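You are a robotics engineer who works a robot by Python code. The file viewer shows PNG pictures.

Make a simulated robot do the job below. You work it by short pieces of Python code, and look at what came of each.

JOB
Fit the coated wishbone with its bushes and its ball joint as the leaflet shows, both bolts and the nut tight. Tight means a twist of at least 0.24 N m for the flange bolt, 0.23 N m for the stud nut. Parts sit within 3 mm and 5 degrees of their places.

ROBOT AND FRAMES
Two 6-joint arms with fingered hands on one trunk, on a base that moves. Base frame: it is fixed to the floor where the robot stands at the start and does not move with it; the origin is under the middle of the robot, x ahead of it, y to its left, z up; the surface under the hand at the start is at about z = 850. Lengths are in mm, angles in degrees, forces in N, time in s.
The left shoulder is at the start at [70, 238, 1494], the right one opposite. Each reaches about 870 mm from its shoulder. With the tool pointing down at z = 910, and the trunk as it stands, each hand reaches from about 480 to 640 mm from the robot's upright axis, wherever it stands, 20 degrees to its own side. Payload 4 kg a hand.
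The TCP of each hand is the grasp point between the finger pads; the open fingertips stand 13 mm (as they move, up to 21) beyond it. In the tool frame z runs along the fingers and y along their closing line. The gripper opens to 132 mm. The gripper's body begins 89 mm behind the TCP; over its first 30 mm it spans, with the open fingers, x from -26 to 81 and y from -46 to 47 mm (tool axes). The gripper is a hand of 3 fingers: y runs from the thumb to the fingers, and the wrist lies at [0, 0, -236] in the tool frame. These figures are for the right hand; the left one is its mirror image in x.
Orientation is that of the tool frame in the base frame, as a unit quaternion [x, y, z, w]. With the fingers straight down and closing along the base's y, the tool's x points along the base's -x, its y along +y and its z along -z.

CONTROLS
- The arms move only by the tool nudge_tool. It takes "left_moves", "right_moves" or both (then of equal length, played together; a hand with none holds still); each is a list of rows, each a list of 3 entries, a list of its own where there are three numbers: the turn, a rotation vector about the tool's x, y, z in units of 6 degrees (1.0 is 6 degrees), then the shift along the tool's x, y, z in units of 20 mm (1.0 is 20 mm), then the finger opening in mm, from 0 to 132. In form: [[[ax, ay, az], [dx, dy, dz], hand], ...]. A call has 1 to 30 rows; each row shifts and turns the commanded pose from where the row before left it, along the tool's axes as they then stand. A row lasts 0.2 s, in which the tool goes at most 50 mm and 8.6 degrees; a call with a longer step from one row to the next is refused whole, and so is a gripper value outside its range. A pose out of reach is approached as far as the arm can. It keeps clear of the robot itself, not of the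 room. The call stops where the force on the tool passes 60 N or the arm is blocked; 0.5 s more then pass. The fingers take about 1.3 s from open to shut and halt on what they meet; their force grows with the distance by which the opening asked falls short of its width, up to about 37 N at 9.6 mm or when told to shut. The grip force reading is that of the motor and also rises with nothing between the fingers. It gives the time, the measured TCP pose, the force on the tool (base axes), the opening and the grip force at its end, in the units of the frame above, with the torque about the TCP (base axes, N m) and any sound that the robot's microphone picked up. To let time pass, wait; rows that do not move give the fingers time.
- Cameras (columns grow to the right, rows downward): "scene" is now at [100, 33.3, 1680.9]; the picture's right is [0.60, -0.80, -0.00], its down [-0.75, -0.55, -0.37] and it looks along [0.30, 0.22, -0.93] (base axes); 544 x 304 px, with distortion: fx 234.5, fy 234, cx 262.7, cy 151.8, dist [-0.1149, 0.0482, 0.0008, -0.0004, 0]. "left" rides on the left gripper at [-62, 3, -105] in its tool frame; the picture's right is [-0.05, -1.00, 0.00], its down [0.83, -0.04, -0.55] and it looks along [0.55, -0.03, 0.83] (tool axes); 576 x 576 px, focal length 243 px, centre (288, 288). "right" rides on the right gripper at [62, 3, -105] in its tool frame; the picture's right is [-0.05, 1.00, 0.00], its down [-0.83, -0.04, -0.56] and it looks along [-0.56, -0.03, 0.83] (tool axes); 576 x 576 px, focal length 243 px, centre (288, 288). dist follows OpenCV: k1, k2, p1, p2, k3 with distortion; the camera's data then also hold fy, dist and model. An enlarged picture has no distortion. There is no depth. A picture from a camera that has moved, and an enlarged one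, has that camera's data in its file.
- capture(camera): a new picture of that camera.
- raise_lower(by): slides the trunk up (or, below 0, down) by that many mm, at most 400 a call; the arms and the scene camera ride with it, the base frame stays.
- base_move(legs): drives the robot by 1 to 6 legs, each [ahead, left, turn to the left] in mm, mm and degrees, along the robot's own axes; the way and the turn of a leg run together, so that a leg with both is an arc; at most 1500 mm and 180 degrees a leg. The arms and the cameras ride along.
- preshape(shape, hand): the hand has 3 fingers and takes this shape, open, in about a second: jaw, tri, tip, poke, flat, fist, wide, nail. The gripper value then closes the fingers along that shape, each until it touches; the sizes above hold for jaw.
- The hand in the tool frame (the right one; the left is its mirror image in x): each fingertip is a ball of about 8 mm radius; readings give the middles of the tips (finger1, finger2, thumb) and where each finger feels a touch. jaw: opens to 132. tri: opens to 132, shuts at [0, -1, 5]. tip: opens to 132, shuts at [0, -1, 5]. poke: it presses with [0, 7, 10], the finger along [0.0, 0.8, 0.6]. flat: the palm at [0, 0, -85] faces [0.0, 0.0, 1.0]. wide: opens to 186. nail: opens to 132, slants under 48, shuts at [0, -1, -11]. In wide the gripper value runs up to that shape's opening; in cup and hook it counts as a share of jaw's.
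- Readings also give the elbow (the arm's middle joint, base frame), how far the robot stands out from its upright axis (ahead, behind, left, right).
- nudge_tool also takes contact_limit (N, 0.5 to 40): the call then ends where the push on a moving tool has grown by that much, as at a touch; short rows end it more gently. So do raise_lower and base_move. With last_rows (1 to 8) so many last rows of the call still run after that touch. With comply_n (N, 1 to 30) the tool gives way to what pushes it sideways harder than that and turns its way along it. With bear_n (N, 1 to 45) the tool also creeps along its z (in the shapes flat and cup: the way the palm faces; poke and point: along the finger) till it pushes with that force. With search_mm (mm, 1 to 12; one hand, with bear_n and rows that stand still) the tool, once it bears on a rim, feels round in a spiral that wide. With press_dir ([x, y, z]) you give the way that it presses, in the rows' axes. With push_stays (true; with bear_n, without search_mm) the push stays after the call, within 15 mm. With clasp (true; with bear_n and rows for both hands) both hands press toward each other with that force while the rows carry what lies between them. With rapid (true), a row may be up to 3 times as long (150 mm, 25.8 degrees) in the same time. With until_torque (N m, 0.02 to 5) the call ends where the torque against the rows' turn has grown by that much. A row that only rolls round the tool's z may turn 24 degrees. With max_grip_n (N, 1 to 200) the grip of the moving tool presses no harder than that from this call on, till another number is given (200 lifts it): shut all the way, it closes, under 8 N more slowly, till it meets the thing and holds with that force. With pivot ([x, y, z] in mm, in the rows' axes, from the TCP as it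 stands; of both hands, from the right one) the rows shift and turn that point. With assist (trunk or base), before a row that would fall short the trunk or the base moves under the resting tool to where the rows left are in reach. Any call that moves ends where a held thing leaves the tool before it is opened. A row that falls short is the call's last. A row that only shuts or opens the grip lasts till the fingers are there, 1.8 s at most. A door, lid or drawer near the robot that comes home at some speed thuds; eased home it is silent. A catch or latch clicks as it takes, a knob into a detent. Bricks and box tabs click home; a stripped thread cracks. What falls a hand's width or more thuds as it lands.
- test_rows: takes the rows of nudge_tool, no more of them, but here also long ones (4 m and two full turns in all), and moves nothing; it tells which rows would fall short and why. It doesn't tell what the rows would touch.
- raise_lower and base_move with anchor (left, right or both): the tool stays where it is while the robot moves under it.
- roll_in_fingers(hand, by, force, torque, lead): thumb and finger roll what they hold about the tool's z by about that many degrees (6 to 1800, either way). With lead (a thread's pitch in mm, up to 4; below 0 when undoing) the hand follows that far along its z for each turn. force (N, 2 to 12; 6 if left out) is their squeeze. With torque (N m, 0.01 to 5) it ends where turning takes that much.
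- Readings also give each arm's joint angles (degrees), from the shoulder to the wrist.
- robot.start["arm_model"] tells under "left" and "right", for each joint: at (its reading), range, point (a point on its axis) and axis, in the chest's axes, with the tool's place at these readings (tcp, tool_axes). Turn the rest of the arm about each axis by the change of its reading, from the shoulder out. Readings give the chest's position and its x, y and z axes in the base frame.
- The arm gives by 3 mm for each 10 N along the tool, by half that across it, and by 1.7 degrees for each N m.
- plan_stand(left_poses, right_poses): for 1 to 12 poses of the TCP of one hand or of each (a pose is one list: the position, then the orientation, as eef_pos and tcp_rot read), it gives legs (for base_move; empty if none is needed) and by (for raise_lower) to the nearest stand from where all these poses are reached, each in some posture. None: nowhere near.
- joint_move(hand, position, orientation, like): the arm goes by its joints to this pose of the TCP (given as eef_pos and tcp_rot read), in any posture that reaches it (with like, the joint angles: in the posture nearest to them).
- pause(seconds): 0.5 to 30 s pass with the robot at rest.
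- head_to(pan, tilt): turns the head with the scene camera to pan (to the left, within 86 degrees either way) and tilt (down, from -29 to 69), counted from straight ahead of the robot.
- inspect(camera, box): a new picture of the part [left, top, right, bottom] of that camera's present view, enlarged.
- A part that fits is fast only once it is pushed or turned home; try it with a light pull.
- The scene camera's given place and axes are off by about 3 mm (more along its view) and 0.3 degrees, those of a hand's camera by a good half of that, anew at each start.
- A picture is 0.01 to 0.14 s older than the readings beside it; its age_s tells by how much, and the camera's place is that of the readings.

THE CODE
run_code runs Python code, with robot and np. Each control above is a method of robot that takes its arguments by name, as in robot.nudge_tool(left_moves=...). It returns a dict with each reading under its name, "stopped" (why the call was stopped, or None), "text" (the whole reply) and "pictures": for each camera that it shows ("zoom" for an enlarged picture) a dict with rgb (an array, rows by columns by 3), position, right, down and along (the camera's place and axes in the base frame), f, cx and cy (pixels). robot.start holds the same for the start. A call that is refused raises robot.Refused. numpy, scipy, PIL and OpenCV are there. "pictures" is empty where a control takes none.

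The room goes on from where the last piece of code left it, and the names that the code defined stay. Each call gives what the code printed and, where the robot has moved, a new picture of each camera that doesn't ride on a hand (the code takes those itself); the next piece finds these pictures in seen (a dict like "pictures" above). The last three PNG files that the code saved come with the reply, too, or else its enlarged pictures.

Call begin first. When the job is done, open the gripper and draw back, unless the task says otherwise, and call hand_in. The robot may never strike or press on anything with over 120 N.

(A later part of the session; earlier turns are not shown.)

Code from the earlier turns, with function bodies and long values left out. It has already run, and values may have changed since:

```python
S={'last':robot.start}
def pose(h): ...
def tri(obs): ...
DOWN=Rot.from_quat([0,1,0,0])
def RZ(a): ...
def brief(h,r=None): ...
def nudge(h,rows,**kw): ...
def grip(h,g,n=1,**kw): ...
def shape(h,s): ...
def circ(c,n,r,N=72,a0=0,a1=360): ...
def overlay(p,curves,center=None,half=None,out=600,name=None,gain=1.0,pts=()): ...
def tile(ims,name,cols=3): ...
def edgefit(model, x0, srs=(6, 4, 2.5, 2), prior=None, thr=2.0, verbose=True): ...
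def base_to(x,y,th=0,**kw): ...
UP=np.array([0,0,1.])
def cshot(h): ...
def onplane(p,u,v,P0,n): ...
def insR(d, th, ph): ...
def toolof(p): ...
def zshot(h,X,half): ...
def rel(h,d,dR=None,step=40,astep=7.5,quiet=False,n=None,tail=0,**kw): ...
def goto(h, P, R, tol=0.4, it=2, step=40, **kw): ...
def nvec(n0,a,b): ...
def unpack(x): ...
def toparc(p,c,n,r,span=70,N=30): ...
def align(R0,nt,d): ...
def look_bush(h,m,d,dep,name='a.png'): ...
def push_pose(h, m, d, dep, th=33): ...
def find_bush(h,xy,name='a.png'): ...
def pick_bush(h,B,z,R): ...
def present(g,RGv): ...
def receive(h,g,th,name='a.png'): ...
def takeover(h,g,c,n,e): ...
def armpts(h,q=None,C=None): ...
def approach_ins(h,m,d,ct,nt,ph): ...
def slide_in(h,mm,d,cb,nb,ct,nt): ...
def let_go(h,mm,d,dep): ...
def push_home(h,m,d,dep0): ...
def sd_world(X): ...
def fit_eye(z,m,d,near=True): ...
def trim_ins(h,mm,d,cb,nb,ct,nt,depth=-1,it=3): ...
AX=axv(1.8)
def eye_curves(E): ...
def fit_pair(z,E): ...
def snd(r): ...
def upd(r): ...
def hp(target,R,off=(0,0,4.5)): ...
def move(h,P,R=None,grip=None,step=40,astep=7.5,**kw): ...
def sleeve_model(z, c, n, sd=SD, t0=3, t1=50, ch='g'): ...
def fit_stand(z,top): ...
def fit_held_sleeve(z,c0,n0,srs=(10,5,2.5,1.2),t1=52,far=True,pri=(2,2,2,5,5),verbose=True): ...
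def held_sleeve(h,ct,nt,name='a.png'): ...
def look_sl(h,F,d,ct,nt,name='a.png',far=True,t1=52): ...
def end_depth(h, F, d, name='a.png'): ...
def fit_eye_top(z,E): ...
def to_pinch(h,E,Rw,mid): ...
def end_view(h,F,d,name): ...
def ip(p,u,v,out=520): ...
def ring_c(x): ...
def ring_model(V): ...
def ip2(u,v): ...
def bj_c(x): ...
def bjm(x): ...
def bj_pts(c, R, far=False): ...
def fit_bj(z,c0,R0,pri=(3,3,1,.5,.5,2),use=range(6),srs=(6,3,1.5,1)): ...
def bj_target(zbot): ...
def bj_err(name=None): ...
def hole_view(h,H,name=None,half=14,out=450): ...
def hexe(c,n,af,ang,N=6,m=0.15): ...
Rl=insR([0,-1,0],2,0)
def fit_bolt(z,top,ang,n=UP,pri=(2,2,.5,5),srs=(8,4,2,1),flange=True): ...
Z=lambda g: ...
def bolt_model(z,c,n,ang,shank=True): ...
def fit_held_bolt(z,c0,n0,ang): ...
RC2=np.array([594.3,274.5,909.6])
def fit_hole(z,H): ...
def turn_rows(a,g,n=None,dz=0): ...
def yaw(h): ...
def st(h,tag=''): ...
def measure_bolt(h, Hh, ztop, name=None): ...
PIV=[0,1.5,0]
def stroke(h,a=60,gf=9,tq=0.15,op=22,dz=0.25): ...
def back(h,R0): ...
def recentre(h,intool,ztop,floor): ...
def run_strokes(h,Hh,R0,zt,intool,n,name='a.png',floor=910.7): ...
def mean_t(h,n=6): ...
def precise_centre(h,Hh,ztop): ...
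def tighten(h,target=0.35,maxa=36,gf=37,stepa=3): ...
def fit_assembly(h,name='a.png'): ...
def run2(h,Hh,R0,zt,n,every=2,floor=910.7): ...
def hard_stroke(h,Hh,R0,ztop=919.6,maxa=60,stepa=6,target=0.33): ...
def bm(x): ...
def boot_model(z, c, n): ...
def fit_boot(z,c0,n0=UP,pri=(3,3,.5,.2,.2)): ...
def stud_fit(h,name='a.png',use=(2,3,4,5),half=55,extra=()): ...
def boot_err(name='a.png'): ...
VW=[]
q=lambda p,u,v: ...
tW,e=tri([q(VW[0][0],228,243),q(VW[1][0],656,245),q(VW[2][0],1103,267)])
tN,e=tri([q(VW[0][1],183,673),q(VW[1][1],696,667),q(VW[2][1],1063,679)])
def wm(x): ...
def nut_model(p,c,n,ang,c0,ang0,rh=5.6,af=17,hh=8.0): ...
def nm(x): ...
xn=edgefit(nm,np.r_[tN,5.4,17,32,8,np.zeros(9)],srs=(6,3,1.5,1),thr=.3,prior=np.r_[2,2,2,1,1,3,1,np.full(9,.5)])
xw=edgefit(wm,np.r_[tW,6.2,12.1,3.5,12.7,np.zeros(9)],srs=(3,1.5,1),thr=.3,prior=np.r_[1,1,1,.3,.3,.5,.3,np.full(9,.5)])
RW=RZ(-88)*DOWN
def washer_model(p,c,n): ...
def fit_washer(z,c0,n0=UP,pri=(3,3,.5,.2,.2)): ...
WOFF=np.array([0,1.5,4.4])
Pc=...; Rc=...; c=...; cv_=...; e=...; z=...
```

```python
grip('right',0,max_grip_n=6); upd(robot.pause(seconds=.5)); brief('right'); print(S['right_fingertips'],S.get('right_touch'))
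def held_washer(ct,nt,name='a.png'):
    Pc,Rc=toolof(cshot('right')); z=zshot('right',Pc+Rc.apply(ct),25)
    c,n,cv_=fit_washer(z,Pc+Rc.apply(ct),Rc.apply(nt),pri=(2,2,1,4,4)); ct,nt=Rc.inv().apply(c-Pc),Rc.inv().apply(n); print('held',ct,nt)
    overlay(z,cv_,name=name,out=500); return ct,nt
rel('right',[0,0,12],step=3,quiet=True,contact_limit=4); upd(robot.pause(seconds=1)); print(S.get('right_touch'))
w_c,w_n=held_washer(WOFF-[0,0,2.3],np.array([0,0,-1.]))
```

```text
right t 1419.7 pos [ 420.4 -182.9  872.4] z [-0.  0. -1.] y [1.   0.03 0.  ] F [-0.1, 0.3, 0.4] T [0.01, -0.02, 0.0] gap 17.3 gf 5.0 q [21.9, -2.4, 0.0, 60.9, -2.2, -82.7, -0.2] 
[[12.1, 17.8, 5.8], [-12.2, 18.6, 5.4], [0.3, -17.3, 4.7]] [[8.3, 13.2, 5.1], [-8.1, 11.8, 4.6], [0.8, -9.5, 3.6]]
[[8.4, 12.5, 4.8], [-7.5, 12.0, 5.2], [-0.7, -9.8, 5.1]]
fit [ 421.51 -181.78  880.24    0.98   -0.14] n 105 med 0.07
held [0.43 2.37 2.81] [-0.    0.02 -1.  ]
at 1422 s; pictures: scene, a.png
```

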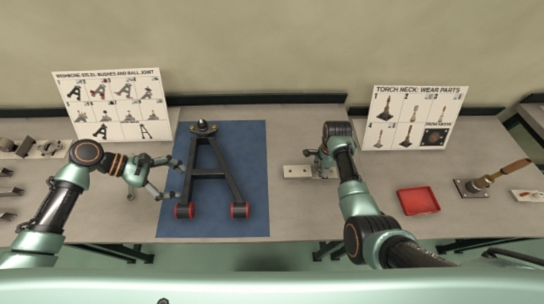

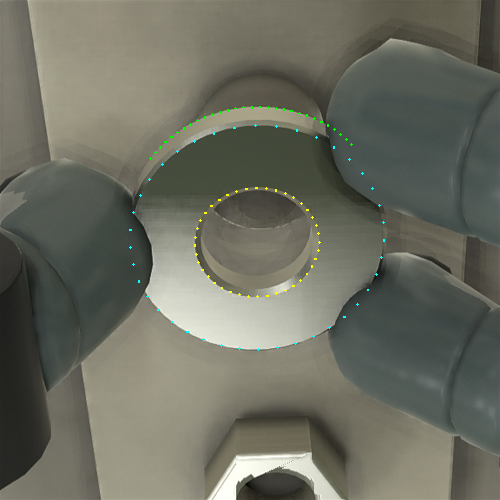

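```python
rel('right',[0,0,50],step=15,quiet=True)
bx,by,_=S['robot x, y, heading']
move('right',[bx+540,by-215,1010],step=25,quiet=True)
base_to(-60,440); base_to(45,460,4)
STz=967.6
Rt=align(RW,w_n,UP)
goto('right',np.r_[RC2[:2],STz+4+12]-Rt.apply(w_c),Rt,step=15)
def stud_model(z,c,ring=True):
    M=[(z,toparc(z,c-UP*1.2,UP,4.95,75),c,0,'g'),(z,circ(c,UP,4.0,24),c,0,'g')]
    return M
z=zshot('right',np.r_[RC2[:2],STz],36)
_=overlay(z,[circ(np.r_[RC2[:2],STz],UP,4,24),circ(np.r_[RC2[:2],951.8],UP,12,36),circ(np.r_[RC2[:2],927.8],UP,20.45,48)],name='a.png',gain=1.3)
```

```text
base [-57.0, 434.4, -0.1] None
base [45.6, 466.1, 3.8] None
right t 1431.6 pos [592.1 276.  985.8] z [ 0.02 -0.   -1.  ] y [1.   0.04 0.02] F [-0.2, 0.0, -0.4] T [0.04, -0.02, 0.04] gap 17.1 gf 6.3 q [21.2, -1.5, 0.0, 82.9, -1.6, -102.9, 1.8]
at 1432 s; pictures: scene, a.png
```

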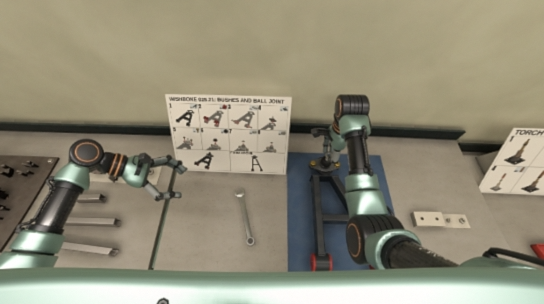

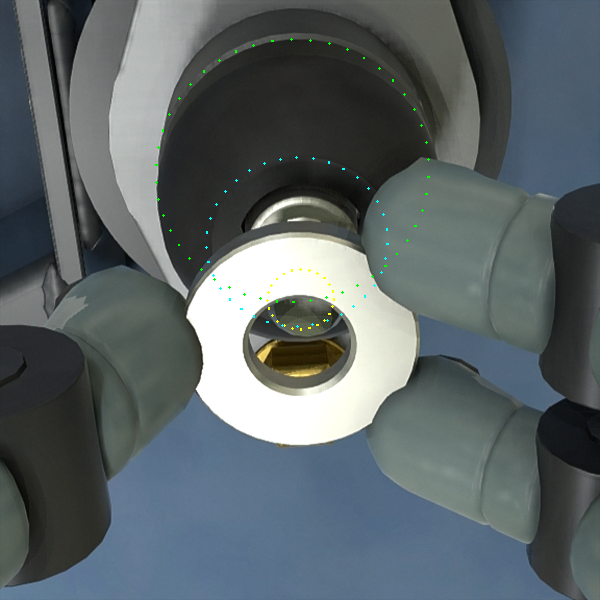

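```python
def fararc(p,c,n,r,span=70,N=24):
    q_=dict(p); q_['position']=2*np.array(c)-p['position']; return toparc(q_,np.array(c),n,r,span,N)
def stud_from_boot(z,c0):
    def m(x):
        c=x[:3]
        return [(z,toparc(z,c-UP*39.8,UP,20.45,55),c-UP*39.8,0,'g'),(z,toparc(z,c-UP*43.2,UP,20.69,45),c-UP*43.2,0,'g'),(z,fararc(z,c,UP,4.0,60),c,0,'g')]
    x=edgefit(m,np.array(c0),srs=(8,4,2,1),thr=.4,prior=[2,2,1.0]); return x,[k[1] for k in m(x)]
def washer_err(name='a.png'):
    Pc,Rc=toolof(cshot('right')); z=zshot('right',np.r_[RC2[:2],STz-4],34)
    c,n,cv_=fit_washer(z,Pc+Rc.apply(w_c),Rc.apply(w_n),pri=(1,1,.5,2,2))
    s,cv3=stud_from_boot(z,np.r_[RC2[:2]+[.5,-.5],STz]); e=c-n*4-s; print('washer underside - stud top',e,n)
    overlay(z,cv_+cv3,name=name,gain=1.2); return e
rel('right',[0.5,-0.5,-8],step=2,contact_limit=2,quiet=True)
e=washer_err()
```

```text
fit [593.04 275.19 974.65  -1.34   0.52] n 110 med 0.06
fit [593.76 273.77 967.93] n 82 med 0.24
washer underside - stud top [-0.62  1.38  2.72] [-0.02  0.01  1.  ]
at 1433 s; pictures: scene, a.png
```

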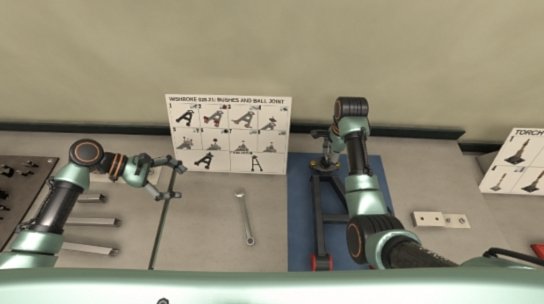

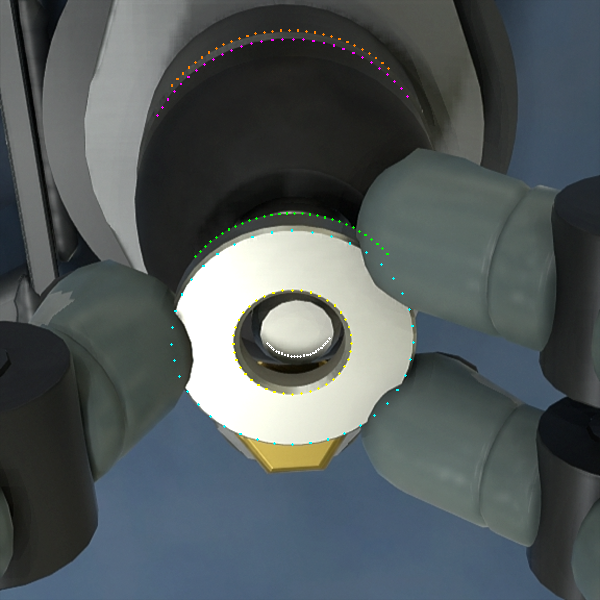

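```python
rel('right',[-e[0],-e[1],-1.2],step=2,contact_limit=2,quiet=True)
e=washer_err('b.png')
if np.linalg.norm(e[:2])>0.7: rel('right',[-e[0]*.9,-e[1]*.9,-0.3],contact_limit=2,quiet=True)
def lower_soft(h,total,zstop=1.2,lim=2.0,it=4):
    z0=toolof(cshot(h))[0][2]
    for i in range(it):
        left=total-(z0-toolof(cshot(h))[0][2])
        if left<0.5: break
        r=rel(h,[0,0,-left],step=1.0,contact_limit=lim,quiet=True)
        upd(robot.pause(seconds=.5)); F=np.array(S[h+'_mean force']); print('down %.1f'%(z0-toolof(cshot(h))[0][2]),F,r['stopped'] is not None)
        if not r['stopped'] or np.linalg.norm(F[:2])<0.8 and F[2]>0.3: break
        if np.linalg.norm(F[:2])>0.8: rel(h,np.r_[F[:2]/np.linalg.norm(F[:2])*min(1.0,0.45*np.linalg.norm(F[:2])),0],quiet=True)
lower_soft('right',e[2]+17)
Pc,Rc=toolof(cshot('right')); print(Pc+Rc.apply(w_c),S.get('right_touch'))
z=zshot('right',np.r_[RC2[:2],955],32); _=overlay(z,[],name='a.png',gain=1.2,out=500)
```

```text
fit [593.92 274.99 974.14  -1.34   0.45] n 110 med 0.06
fit [594.65 273.88 968.5 ] n 74 med 0.07
washer underside - stud top [-0.63  1.08  1.64] [-0.02  0.01  1.  ]
down 2.0 [-0.19  0.99 -0.62] True
down 12.9 [0.07 0.83 0.1 ] True
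down 14.1 [1.61 0.91 0.31] True
down 15.7 [-0.32  0.64  0.08] True
[596.23 273.84 956.76] [[7.8, 13.3, 7.5], [-8.2, 10.9, 5.1], [0.3, -10.7, 5.4]]
at 1445 s; pictures: scene, b.png, a.png
```

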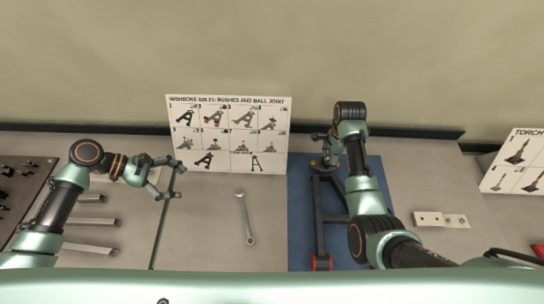

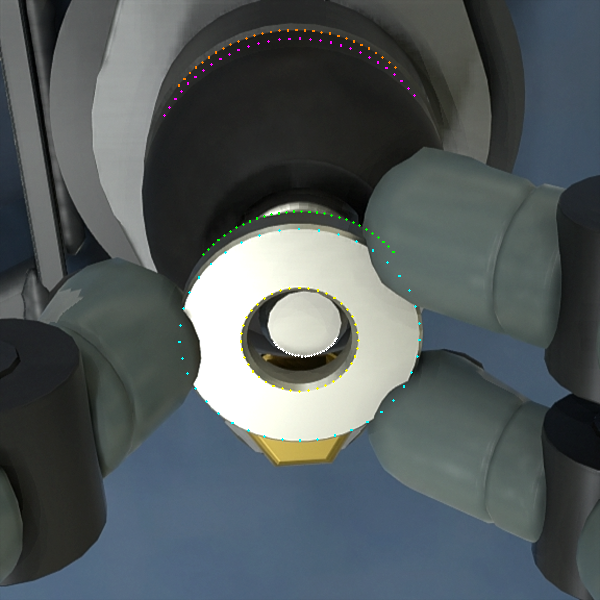

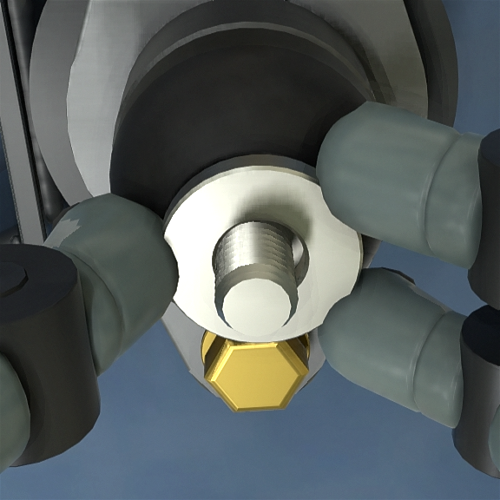

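```python
rel('right',[0,0,-1.0],step=1,contact_limit=3,quiet=True)
grip('right',40)
rel('right',[0,0,45],step=10,contact_limit=4,quiet=True)
z=zshot('right',np.r_[RC2[:2],955],32); c,n,cv_=fit_washer(z,np.r_[RC2[:2],956],pri=(2,2,1,3,3)); _=overlay(z,cv_,name='b.png',gain=1.2,out=450)
move('right',[560,250,1010],quiet=True)
base_to(-60,440,0); base_to(-110,0)
shape('right','nail'); grip('right',29)
NT=xn[:3].copy()
RN=RZ(-118.3)*DOWN
move('right',np.r_[NT[:2],950],RN,quiet=True)
goto('right',np.r_[NT[:2],885],RN)
def fit_nut(z,c0,ang0,n0=UP,pri=(3,3,.5,.2,.2,5),srs=(8,4,2,1)):
    m=lambda x:nut_model(z,x[:3],nvec(n0,x[3],x[4]),x[5],np.array(c0),ang0,5.42,16.6,8.4)
    x=edgefit(m,np.r_[c0,0,0,ang0],srs=srs,thr=.3,prior=pri); return x[:3],nvec(n0,x[3],x[4]),x[5],[k[1] for k in m(x)]
z=zshot('right',NT,24); c,n,ang,cv_=fit_nut(z,NT,31.7); Pc,Rc=toolof(z)
r=rel('right',np.r_[c[:2],c[2]-8.4+4]-Rc.apply([0,1.0,0])-Pc,step=8,contact_limit=3)
z=zshot('right',NT,28); c,n,ang,cv_=fit_nut(z,c,31.7); Pc,Rc=toolof(z); it=Rc.inv().apply(c-Pc); print(it)
_=overlay(z,cv_,name='a.png',out=500)
```

```text
fit [595.44 273.6  956.55   0.09   0.54] n 88 med 0.07
base [-63.2, 445.8, -0.3] None
base [-106.8, -7.9, 0.6] None
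right t 1462.1 pos [ 425.  -232.2  885.8] z [ 0.    0.01 -1.  ] y [ 0.88 -0.47 -0.  ] F [-0.3, -0.1, 0.9] T [-0.01, 0.0, -0.03] gap 30.3 gf 0.1 q [20.8, -1.1, 0.0, 65.2, -0.7, -85.7, 29.1] 
fit [ 424.56 -229.54  862.43   -0.01   -0.05   31.5 ] n 64 med 0.2
right t 1463.6 pos [ 423.3 -230.7  860. ] z [ 0.    0.01 -1.  ] y [ 0.88 -0.47 -0.  ] F [0.0, -1.2, 0.1] T [-0.01, -0.02, 0.01] gap 30.3 gf 0.0 q [21.9, -1.2, 0.0, 58.6, -0.8, -80.2, 29.2] 
fit [ 425.41 -229.98  862.01   -0.02   -0.04   32.17] n 62 med 0.2
[-0.2   0.38 -4.92]
at 1464 s; pictures: scene, b.png, a.png
```

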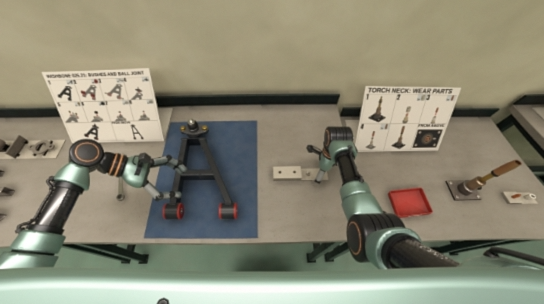

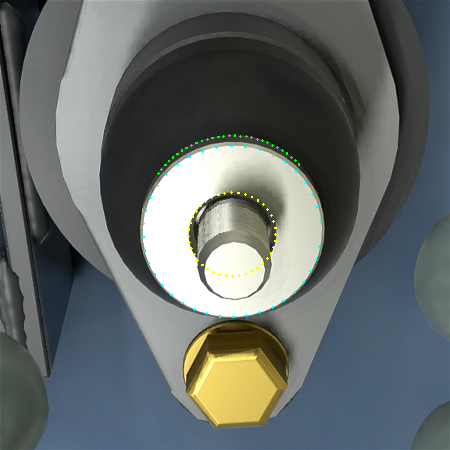

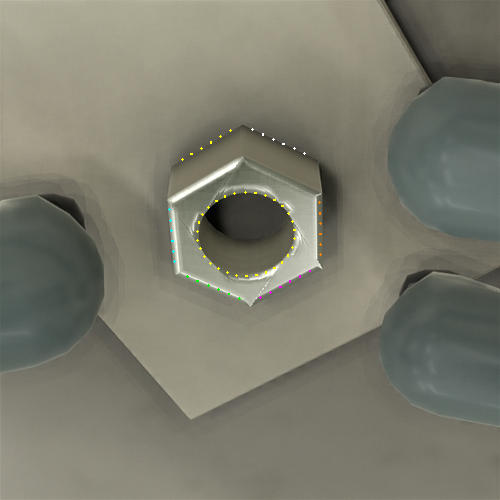

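```python
grip('right',20,max_grip_n=5)
r=nudge('right',[Z(20)]*6,bear_n=3); brief('right')
r=nudge('right',[Z(0)]*6,bear_n=3,max_grip_n=5); brief('right'); print(S['right_fingertips'],S.get('right_touch'))
rel('right',[0,0,8],step=4,quiet=True); upd(robot.pause(seconds=1)); print(S.get('right_touch'),S['right_finger_gap'],S['right_grip_force'])
Pc,Rc=toolof(cshot('right')); z=zshot('right',Pc+UP*4,24)
c,n,ang,cv_=fit_nut(z,Pc+Rc.apply([0,1,-8.6]),31.7,pri=(2,2,1,4,4,8)); n_c=Rc.inv().apply(c-Pc); n_n=Rc.inv().apply(n); print(n_c,n_n)
_=overlay(z,cv_,name='a.png',out=500)
```

```text
right t 1466.4 pos [ 424.2 -230.9  852.6] z [ 0.    0.01 -1.  ] y [ 0.88 -0.47 -0.  ] F [0.7, -0.7, -0.2] T [0.0, 0.01, -0.01] gap 20.4 gf 0.0 q [22.3, -1.1, 0.0, 56.7, -0.7, -78.7, 29.2] 
right t 1468.7 pos [ 424.3 -230.1  851.7] z [ 0.01  0.01 -1.  ] y [ 0.88 -0.47  0.  ] F [0.4, 0.0, 2.7] T [-0.03, -0.02, -0.01] gap 10.0 gf 5.7 q [22.5, -1.1, 0.0, 56.1, -0.7, -78.3, 29.2] 
[[11.9, 10.6, -11.2], [-12.5, 12.1, -10.1], [0.2, -14.1, -12.8]] [[7.3, 9.0, -6.0], [-6.6, 8.3, -7.4], [-0.3, -7.5, -11.5]]
[[6.5, 7.6, -7.7], [-6.2, 8.6, -8.3], [0.2, -6.5, -10.3]] 9.0 5.0
fit [ 425.8  -230.64  866.7    -0.17    2.2    32.51] n 60 med 0.24
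[ 1.01  1.09 -9.42] [ 0.04 -0.02 -1.  ]
at 1470 s; pictures: scene, a.png
```

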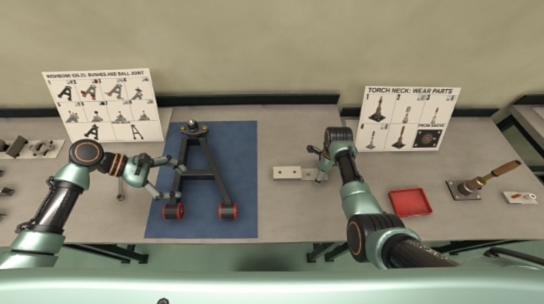

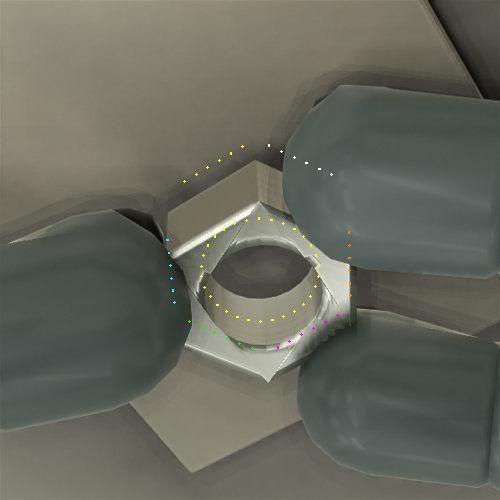

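```python
c0=onplane(*ip(z,262,293,500),Pc+Rc.apply([0,0,-10.3]),Rc.apply([0,0,1])); n_c=Rc.inv().apply(c0-Pc); print(n_c)
grip('right',0,max_grip_n=7)
rel('right',[0,0,40],step=10,quiet=True)
move('right',[400,-215,1035],RZ(-88)*DOWN,step=25,quiet=True)
move('left',[380,-40,1010],Rl,quiet=True)
P,R=toolof(cshot('right'))
zl=zshot('left',P+UP*5,22); zr=zshot('right',P+UP*5,22); Pc,Rc=toolof(zr)
c,n,ang,cv_=fit_nut(zr,Pc+Rc.apply(n_c),4,pri=(1,1,1,4,4,8),srs=(5,3,1.5,1)); n_c=Rc.inv().apply(c-Pc); n_n=Rc.inv().apply(n); print(n_c,n_n,S.get('right_touch'))
tile([overlay(zl,[np.vstack(hexe(c,n,16.6,ang,m=0)),np.vstack(hexe(c-n*8.4,n,16.6,ang,m=0))],P+UP*5,22,gain=1.4,out=500),overlay(zr,cv_,P+UP*5,22,gain=1.2,out=500)],'a.png',2)
bx,by,_=S['robot x, y, heading']
move('left',[bx+380,by+235,1060],insR(-AX,35,0),quiet=True)
```

```text
[ -0.83   1.2  -10.3 ]
fit [ 401.72 -217.4  1045.77    3.3     1.68    1.56] n 62 med 0.14
[ -0.96   1.66 -10.47] [ 0.02  0.05 -1.  ] [[6.3, 7.1, -7.1], [-6.1, 7.4, -7.1], [0.1, -7.5, -10.6]]
at 1479 s; pictures: scene, a.png
```

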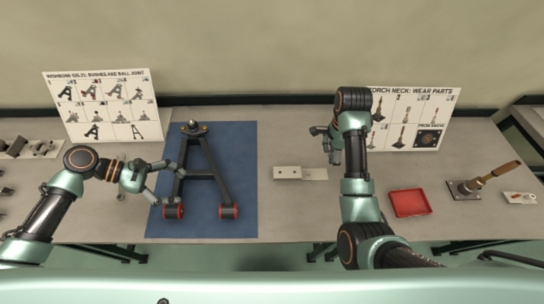

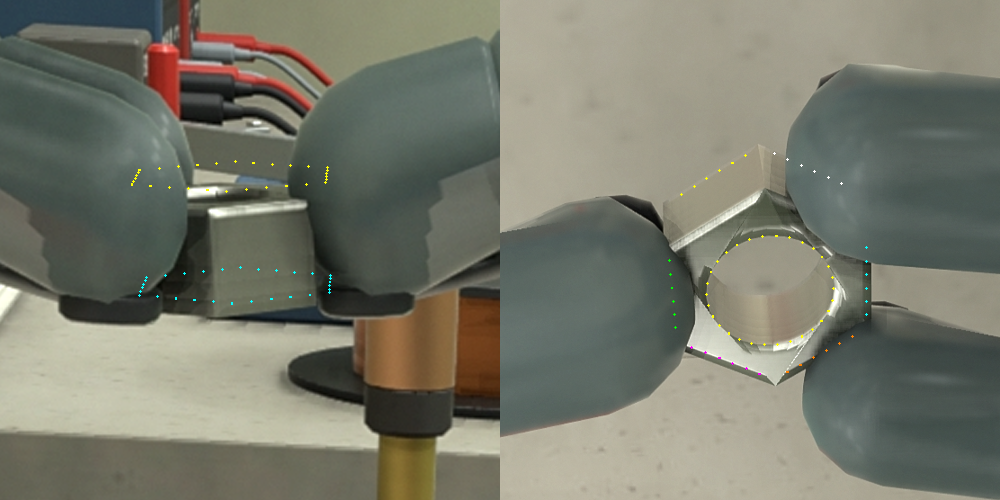

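```python
move('right',[bx+540,by-215,1010],step=25,quiet=True)
base_to(-60,440); base_to(45,455,4)
Rt=align(RW,n_n,UP)
n_b=n_c-n_n*8.4
goto('right',np.r_[RC2[:2]+[.4,-.6],968+10]-Rt.apply(n_b),Rt,step=15)
def nut_err(name='a.png'):
    Pc,Rc=toolof(cshot('right')); z=zshot('right',np.r_[RC2[:2],STz],32)
    c,n,ang,cv_=fit_nut(z,Pc+Rc.apply(n_c),yaw('right')+90,Rc.apply(n_n),pri=(.7,.7,.3,1,1,4),srs=(4,2,1))
    def m(x):
        s=x[:3]; return [(z,toparc(z,s-UP*39.8,UP,20.45,55),s-UP*39.8,0,'g'),(z,toparc(z,s-UP*43.2,UP,20.69,45),s-UP*43.2,0,'g')]
    s=edgefit(m,np.r_[RC2[:2]+[.4,-.6],968.2],srs=(8,4,2,1),thr=.4,prior=[2,2,.3],verbose=False)
    e=c-n*8.4-s; print('nut underside - stud top',e,n)
    overlay(z,cv_+[k[1] for k in m(s)]+[circ(s,UP,4,24)],name=name,gain=1.2); return e
e=nut_err()
```

```text
base [-57.8, 437.9, 0.2] None
base [47.7, 455.6, 4.3] None
right t 1487.2 pos [592.3 276.2 974.4] z [ 0.05  0.03 -1.  ] y [1.   0.04 0.05] F [-0.3, 0.4, -0.2] T [-0.02, 0.02, -0.02] gap 8.4 gf 6.6 q [18.9, -1.6, 0.0, 84.1, -0.2, -99.8, 2.5] 
fit [593.9  273.75 985.02   0.92   0.02   1.67] n 61 med 0.22
nut underside - stud top [-0.68 -0.25  8.42] [ 0.02 -0.    1.  ]
at 1487 s; pictures: scene, a.png
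```

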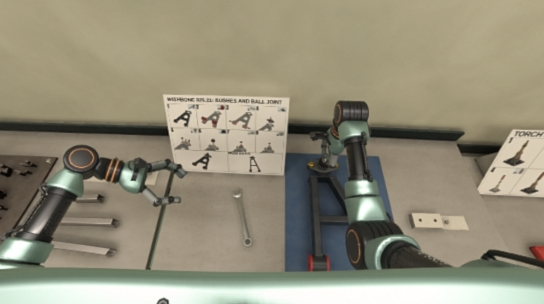

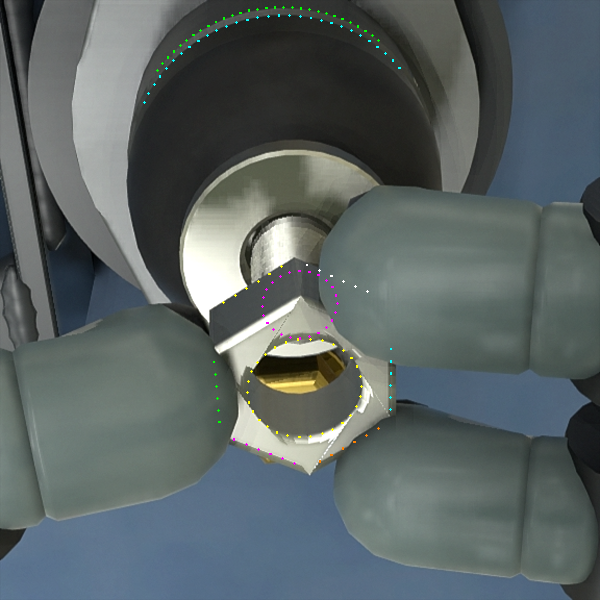

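```python
rel('right',[0.5,0.25,-6.4],step=2,contact_limit=2,quiet=True)
e=nut_err('b.png')
```

```text
fit [593.23 275.2  979.56   0.86  -0.33   1.99] n 59 med 0.18
nut underside - stud top [-1.6   1.09  2.96] [ 0.02 -0.01  1.  ]
at 1488 s; pictures: scene, b.png
```

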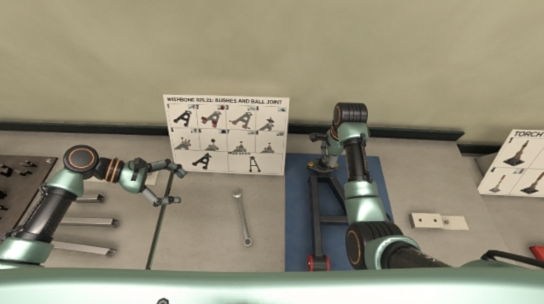

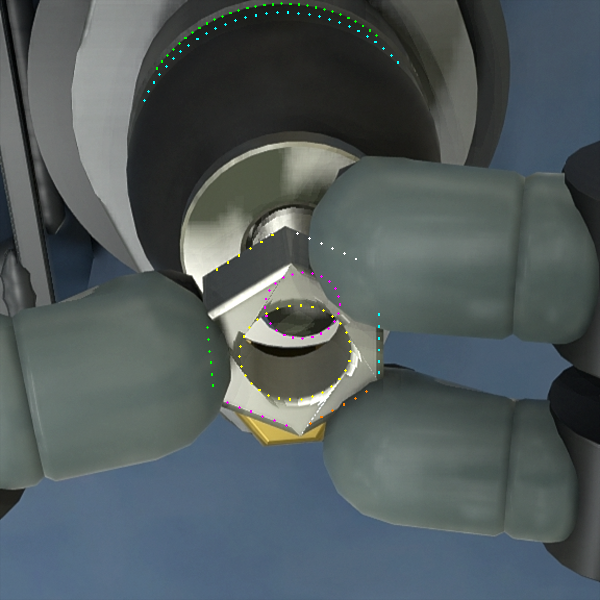

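```python
for i in range(4):
    ee=e+np.array([0.25,0,0])
    if np.linalg.norm(ee[:2])<0.55: break
    rel('right',[-ee[0]*.85,-ee[1]*.85,-(ee[2]-2)*.5],contact_limit=2,quiet=True)
    e=nut_err('b.png')
lower_soft('right',e[2]+9,it=3)
e=nut_err('a.png'); print(S.get('right_touch'))
```

```text
fit [594.63 273.89 979.16   0.88  -0.14   2.28] n 61 med 0.2
nut underside - stud top [-0.44  0.04  2.56] [ 0.02 -0.01  1.  ]
down 7.0 [-0.76 -0.34  0.37] True
down 6.9 [-0.41 -2.5   1.13] True
down 6.9 [-0.22  0.66  0.92] True
fit [595.25 273.71 972.26   0.48  -0.19   1.16] n 61 med 0.15
nut underside - stud top [ 0.71  0.28 -4.34] [ 0.01 -0.01  1.  ]
[[6.5, 6.2, -6.3], [-7.3, 6.1, -5.5], [0.2, -7.9, -10.6]]
at 1496 s; pictures: scene, b.png, a.png
```

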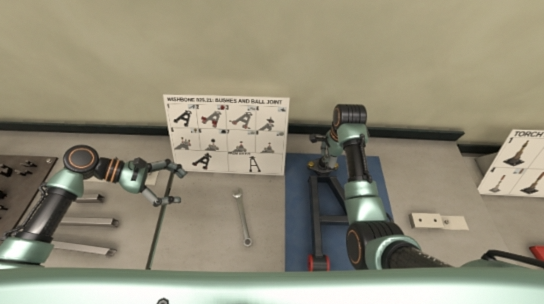

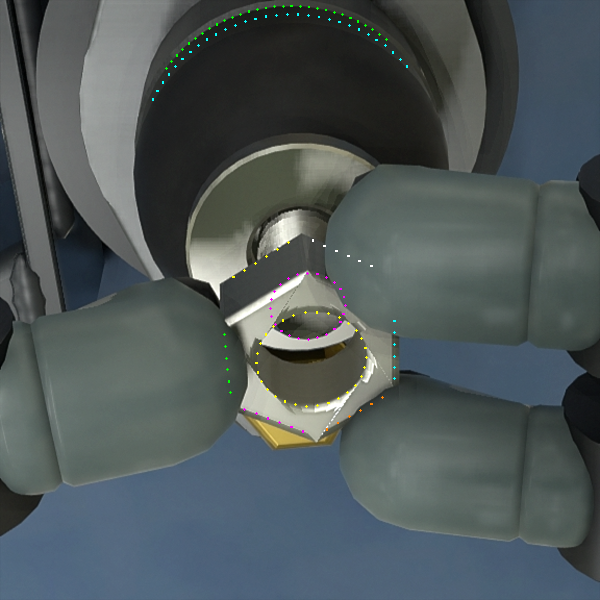

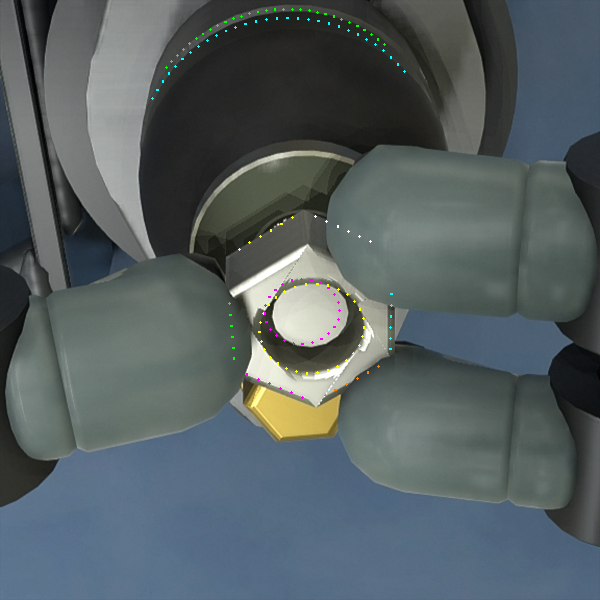

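```python
import inspect as _ins
r=robot.pause(seconds=0.5); upd(r); print(r['text'])
p=zshot('right',np.array([595.2,273.7,966]),45)
```

```text
clock: 1496.2
left_eef_pos: [409.4, 715.9, 1065.0]
left_tcp_rot: [0.598, 0.656, -0.312, 0.339]
left_ft_force: [-0.7, 0.2, 0.2]
left_mean force: [0.1, -0.49, -0.51]
left_ft_torque: [-0.02, -0.01, 0.0]
left_finger_gap: 59.5
left_grip_force: 0.0
left_shape: jaw
left_fingertips: [[-12.1, 37.6, 4.9], [12.2, 38.3, 5.4], [-0.9, -39.4, 3.6]]
left_joint angles: [-9.1, 41.9, 0.0, 102.4, 95.7, -82.6, 5.6]
left_elbow: [77.1, 909.8, 1225.7]
right_eef_pos: [594.2, 274.1, 961.3]
right_tcp_rot: [0.693, 0.72, 0.028, 0.01]
right_ft_force: [-0.4, 0.0, -0.2]
right_mean force: [-0.65, 0.19, 0.24]
right_ft_torque: [-0.05, 0.01, 0.0]
right_finger_gap: 7.7
right_grip_force: 7.2
right_shape: nail
right_fingertips: [[11.9, 10.6, -11.2], [-12.6, 10.8, -10.5], [-0.6, -14.8, -11.9]]
right_touch: [[7.7, 6.0, -6.1], [-7.5, 5.9, -5.2], [-0.5, -7.3, -11.1]]
right_joint angles: [18.8, -1.5, 0.0, 81.8, -0.1, -97.3, 2.5]
right_elbow: [263.8, 240.4, 1170.9]
trunk travel left (down, up): [-910.0, 30.0]
robot x, y, heading: [47.4, 455.5, 4.3]
stands out: [595.0, 262.0, 524.0, 293.0]
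chest position: [49.4, 457.8, 1464.2]
chest axes: [[0.9973, 0.0731, -0.0019], [-0.0731, 0.9973, -0.0009], [0.0018, 0.0011, 1.0]]
head pan, tilt: [0.0, 57.9]
at 1496 s; pictures: scene, 2320_zoom.png
```

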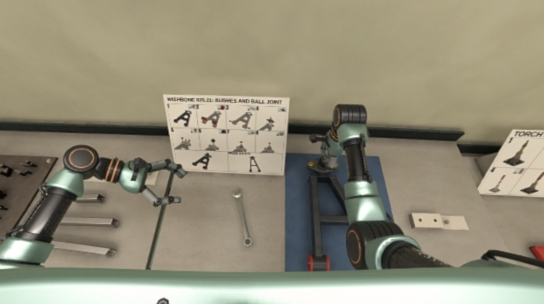

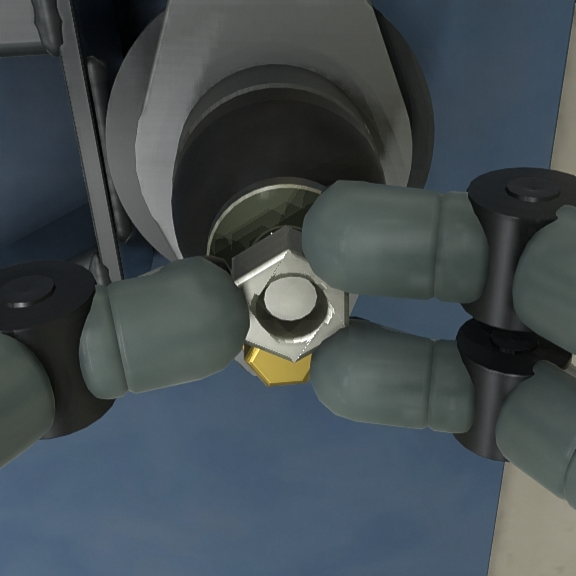

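```python
h='right'
P,R=pose(h); print(P,n_c,n_n, R.apply(n_n))
ax=R.inv().apply([0,0,-1.0])
rows=[[(ax*10/6).tolist(),[0,0,0],0.0]]*9
r=nudge(h,rows,pivot=np.array(n_c).tolist(),bear_n=2,until_torque=0.15)
print(r['stopped']); brief(h); print(yaw(h),S['right_ft_torque'],S['right_finger_gap'])
Pc,Rc=toolof(cshot('right')); print(Pc+Rc.apply(n_c))
p=zshot('right',np.array([595.2,273.7,966]),40)
```

```text
[594.2 274.1 961.3] [ -0.96   1.66 -10.47] [ 0.02  0.05 -1.  ] [ 0. -0.  1.]
None
right t 1498.4 pos [594.8 273.8 961.5] z [ 0.02 -0.05 -1.  ] y [ 0.04 -1.    0.05] F [-4.3, 2.6, 0.6] T [-0.03, -0.05, 0.02] gap 7.4 gf 7.3 q [20.6, -4.0, 0.0, 78.9, -7.0, -98.4, 92.4] 
-177.96834292328484 [-0.03, -0.05, 0.02] 7.4
[593.7  271.75 971.12]
at 1498 s; pictures: scene, 2325_zoom.png
```

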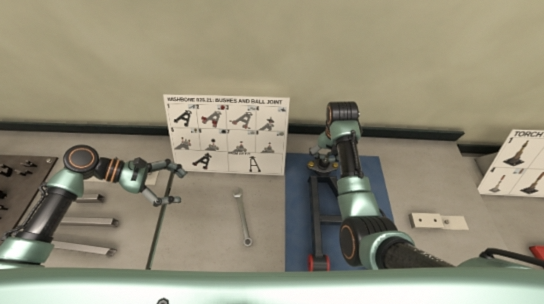

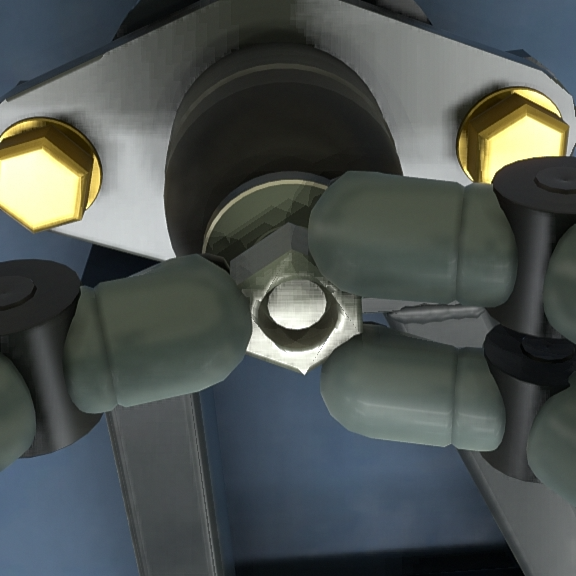

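```python
P,R=pose(h)
ax=R.inv().apply([0,0,-1.0])
rel(h,[-0.8,0.5,0],quiet=True)
rows=[[(ax*10/6).tolist(),[0,0,0],0.0]]*6
r=nudge(h,rows,pivot=[0,1.5,-10.5],bear_n=2,until_torque=0.15)
print(r['stopped']); brief(h)
grip(h,24); brief(h)
z=zshot('right',np.array([594.8,273.7,968]),30)
c,n,ang,cv_=fit_nut(z,np.array([594.5,273.5,971.8]),yaw(h)+90)
print(c,n,ang,yaw(h))
overlay(z,cv_,name='a.png',gain=1.2)
```

```text
None
right t 1500.4 pos [595.3 273.7 961.4] z [-0.03 -0.05 -1.  ] y [-0.85 -0.53  0.05] F [-3.7, -0.2, 1.0] T [0.02, 0.02, 0.01] gap 7.7 gf 7.0 q [23.3, -3.4, 0.0, 75.0, -5.7, -100.2, 152.9] 
right t 1501.7 pos [596.4 273.3 960.8] z [-0.03 -0.05 -1.  ] y [-0.85 -0.53  0.05] F [0.2, 0.0, 0.0] T [-0.01, 0.02, 0.04] gap 24.3 gf 0.0 q [23.3, -3.4, 0.0, 75.0, -5.7, -100.1, 152.6] 
fit [ 594.7   273.34  972.09   -0.01    0.02 -145.96] n 57 med 0.19
[594.7  273.34 972.09] [-0.  0.  1.] -145.95858725997184 -237.93219221030014
at 1502 s; pictures: scene, a.png
```

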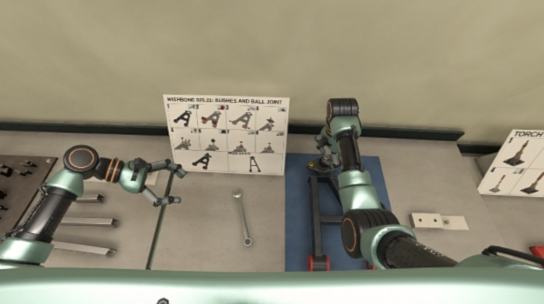

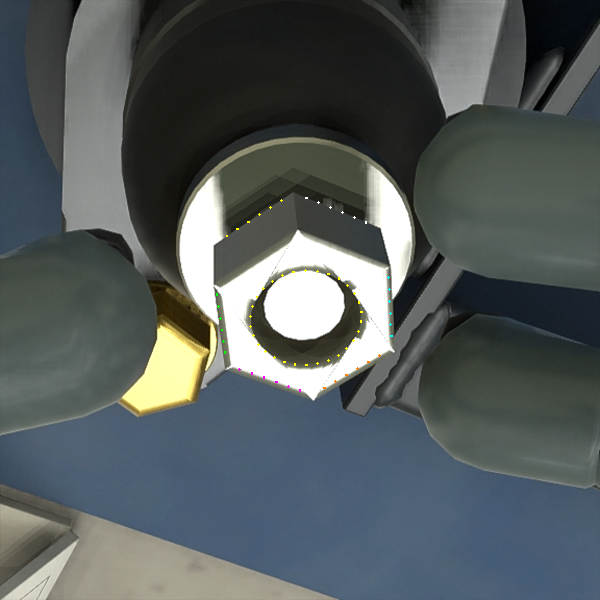

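```python
NC=np.array([594.7,273.4]); nut_z=972.0
def to_start(yw,ztop,floor=957.0):
    # open hand, upright, over the nut
    R=RZ(yw)*DOWN if abs(((yaw_of(RZ(yw)*DOWN)-yw)+180)%360-180)<1 else None
    return R
print(DOWN.as_quat(), (RZ(-58)*DOWN).as_quat(), pose(h)[1].as_quat())
```

```text
[0. 1. 0. 0.] [0.48 0.87 0.   0.  ] [ 0.87 -0.48 -0.    0.03]
at 1502 s; pictures: none, as the robot has not moved
```

```python
def nut_look(zg,angg,name=None):
    z=zshot(h,np.r_[NC,zg-3],30)
    c,n,ang,cv_=fit_nut(z,np.r_[NC,zg],angg,pri=(1,1,.7,.1,.1,8),srs=(10,6,3,1.5))
    Pc,Rc=toolof(cshot(h))
    if name: overlay(z,cv_,name=name,gain=1.1)
    return c,ang,Rc.inv().apply(c-Pc)
def want_P(R,ztop,floor=957.3):
    P=np.r_[NC,ztop]-R.apply([0,1.5,-10.8]); P[2]=max(P[2],floor); return P
# back by 180 degrees with open fingers
r=nudge(h,turn_rows(-180,24,n=9),pivot=PIV); brief(h)
R0=RZ(-56)*DOWN
goto(h,want_P(R0,972.05),R0,contact_limit=4)
c,ang,it=nut_look(972.05,-146,'a.png'); print(c,ang,it)
info,stp=stroke(h,120,9,0.15,24,0.5); print(info)
c,ang,it=nut_look(971.55,ang-120,'b.png'); print(c,ang,it,yaw(h))
```

```text
right t 1503.8 pos [594.  273.5 961.6] z [-0.03 -0.05 -1.  ] y [ 0.84  0.53 -0.05] F [0.4, -0.8, -0.3] T [-0.03, 0.0, 0.01] gap 24.5 gf 0.0 q [22.6, -3.2, 0.0, 76.1, -5.7, -100.3, -27.7] 
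right t 1505.8 pos [592.9 272.6 962.2] z [-0. -0. -1.] y [ 0.83  0.56 -0.  ] F [0.3, -0.4, 0.2] T [-0.04, 0.01, -0.01] gap 24.5 gf 0.2 q [21.2, -2.0, 0.0, 78.3, -1.8, -99.5, -29.2] 
fit [ 594.15  273.61  971.41    0.01   -0.01 -146.52] n 62 med 0.21
[594.15 273.61 971.41] -146.52397191296438 [ -0.29   1.2  -11.56]
turned 120 F [2.7, -0.3, -0.3] Tz 0.02 gf 8.8 
fit [ 594.62  273.6   972.03   -0.01   -0.   -263.58] n 69 med 0.21
[594.62 273.6  972.03] -263.5809645321383 [  0.3    1.8  -11.77] -175.87235641611065
at 1511 s; pictures: scene, a.png, b.png
```

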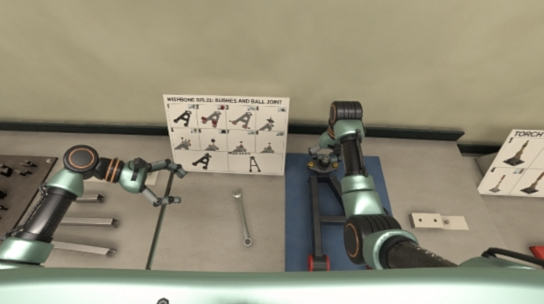

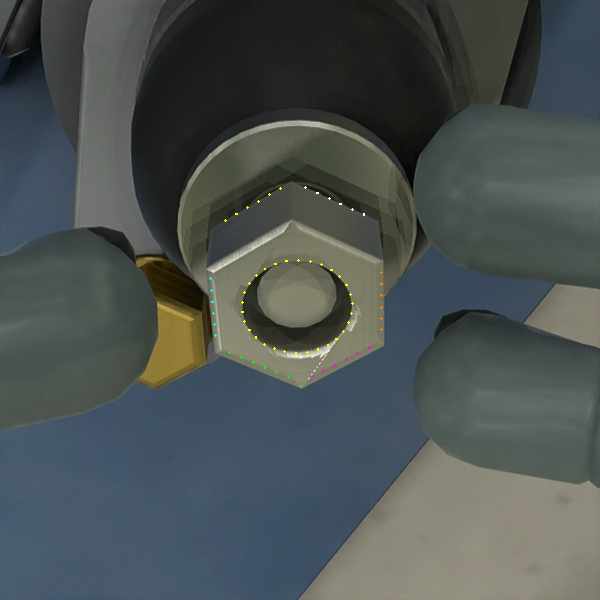

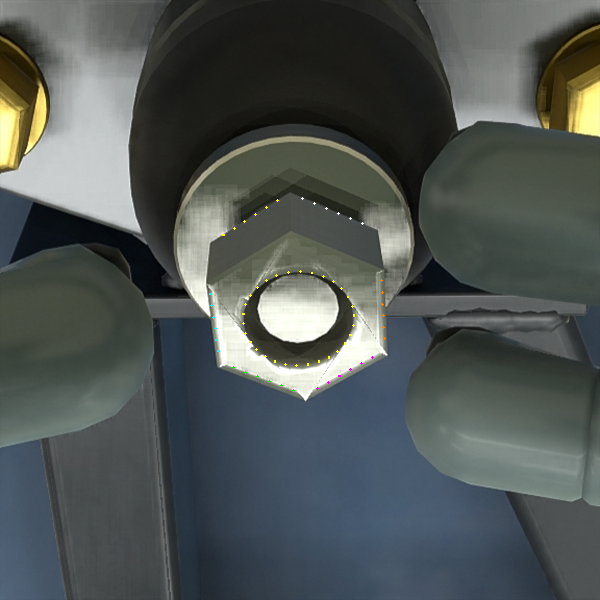

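```python
zg=971.3; pics=[]
for k in range(3):
    nudge(h,turn_rows(-120,24,n=6),pivot=PIV)
    z=zshot(h,np.r_[NC,966],24); pics.append(z)
    c,ang,it=nut_look(zg,ang); print('look',c,round(ang),it,round(yaw(h),1))
    zg=0.5*zg+0.5*c[2]
    recentre(h,it,c[2],957.3)
    info,stp=stroke(h,120,9,0.15,24,0.5); print(info); ang-=120; zg-=0.5
    if stp: break
nudge(h,turn_rows(-120,24,n=6),pivot=PIV)
z=zshot(h,np.r_[NC,966],24); pics.append(z)
c,ang,it=nut_look(zg,ang); print('look',c,round(ang),it,round(yaw(h),1))
from PIL import Image
Image.fromarray(np.hstack([np.array(Image.fromarray(p['rgb']).resize((400,400))) for p in pics])).save('a.png')
```

```text
fit [ 595.    274.89  971.52    0.01   -0.01 -263.98] n 64 med 0.14
look [595.   274.89 971.52] -264 [ -0.52   1.43 -11.38] -55.9
turned 120 F [0.6, -2.3, 1.7] Tz 0.02 gf 9.5 
fit [ 594.17  274.01  971.58   -0.      0.01 -382.01] n 56 med 0.31
look [594.17 274.01 971.58] -382 [ -2.04   1.11 -11.12] -55.9
turned 120 F [-2.4, 0.7, 1.6] Tz 0.05 gf 8.7 
fit [ 594.17  273.62  970.9     0.01   -0.01 -502.31] n 68 med 0.17
look [594.17 273.62 970.9 ] -502 [  1.44   2.42 -12.04] -55.7
turned 120 F [2.1, 1.0, 0.4] Tz 0.03 gf 9.1 
fit [ 596.19  274.39  970.58    0.01   -0.01 -620.69] n 65 med 0.23
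look [596.19 274.39 970.58] -621 [  0.15   1.98 -10.98] -55.7
at 1533 s; pictures: scene, a.png
```

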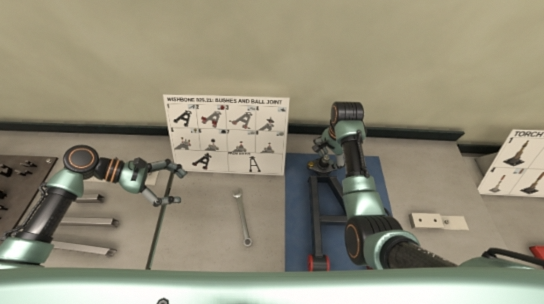

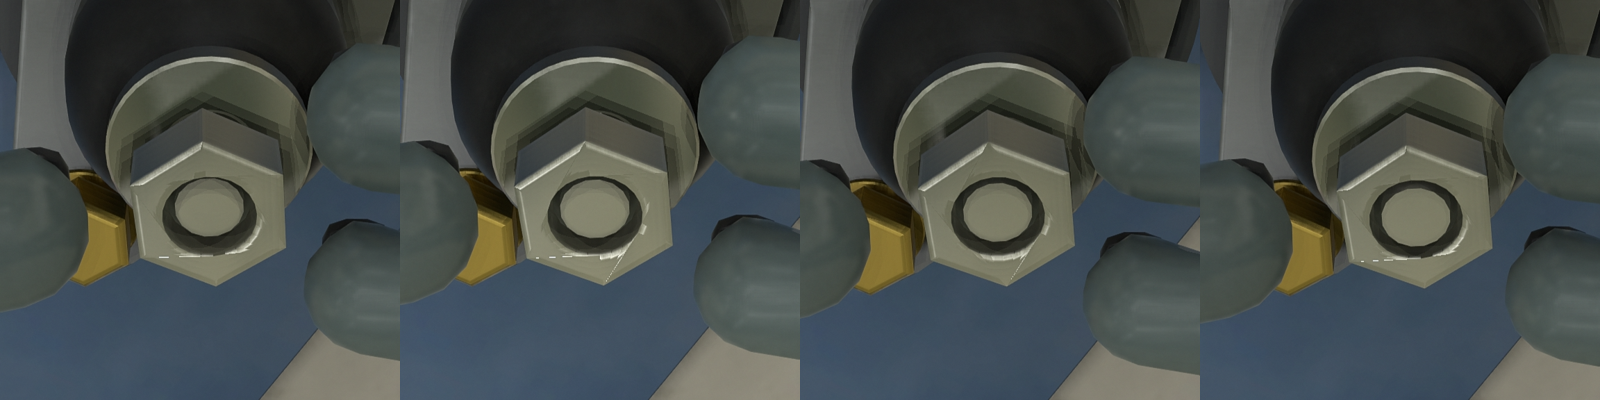

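```python
zg=970.2; pics=[]
def nut_run(n):
    global zg,ang,c,it
    for k in range(n):
        recentre(h,it,zg,954.8)
        info,stp=stroke(h,120,9,0.12,24,0.5); print(info); 
        y1=yaw(h)
        nudge(h,turn_rows(-((-56-y1)%360),24,n=6),pivot=PIV)
        if stp: break
        ang-=120; zg-=0.5
        c,ang,it=nut_look(zg,ang); print('look',c,round(ang),it,round(yaw(h),1),pose(h)[0])
        zg=0.7*zg+0.3*c[2]
        pics.append(zshot(h,np.r_[NC,964],24))
nut_run(5)
Image.fromarray(np.hstack([np.array(Image.fromarray(p['rgb']).resize((360,360))) for p in pics[-5:]])).save('a.png')
```

```text
turned 120 F [0.8, -0.8, 2.3] Tz 0.00 gf 8.5 
fit [ 594.71  273.57  969.31    0.01   -0.01 -741.87] n 64 med 0.21
look [594.71 273.57 969.31] -742 [  0.36   2.27 -11.81] -55.8 [592.9 272.1 958.7]
turned 120 F [0.0, -2.5, 2.8] Tz 0.00 gf 8.9 
fit [ 595.5   274.04  969.4     0.01   -0.01 -862.11] n 69 med 0.16
look [595.5  274.04 969.4 ] -862 [  0.43   1.91 -11.8 ] -56.1 [592.5 273.1 956.5]
turned 120 F [0.7, -1.3, 2.0] Tz 0.01 gf 9.4 
fit [ 595.43  274.21  968.35    0.01   -0.01 -981.96] n 67 med 0.28
look [595.43 274.21 968.35] -982 [ -0.04   2.05 -12.69] -56.2 [591.2 273.7 955.8]
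turned 120 F [1.1, -1.9, -0.5] Tz 0.02 gf 6.4 
fit [  594.62   273.3    968.       0.01    -0.01 -1101.58] n 62 med 0.17
look [594.62 273.3  968.  ] -1102 [ -0.14   1.43 -11.85] -55.8 [594.9 273.2 956. ]
turned 120 F [1.4, -1.8, 0.7] Tz 0.04 gf 9.1 
fit [  595.78   274.19   968.11     0.01    -0.01 -1221.84] n 64 med 0.21
look [595.78 274.19 968.11] -1222 [ -0.56   1.68 -11.36] -55.8 [592.  274.4 955.5]
at 1566 s; pictures: scene, a.png
```

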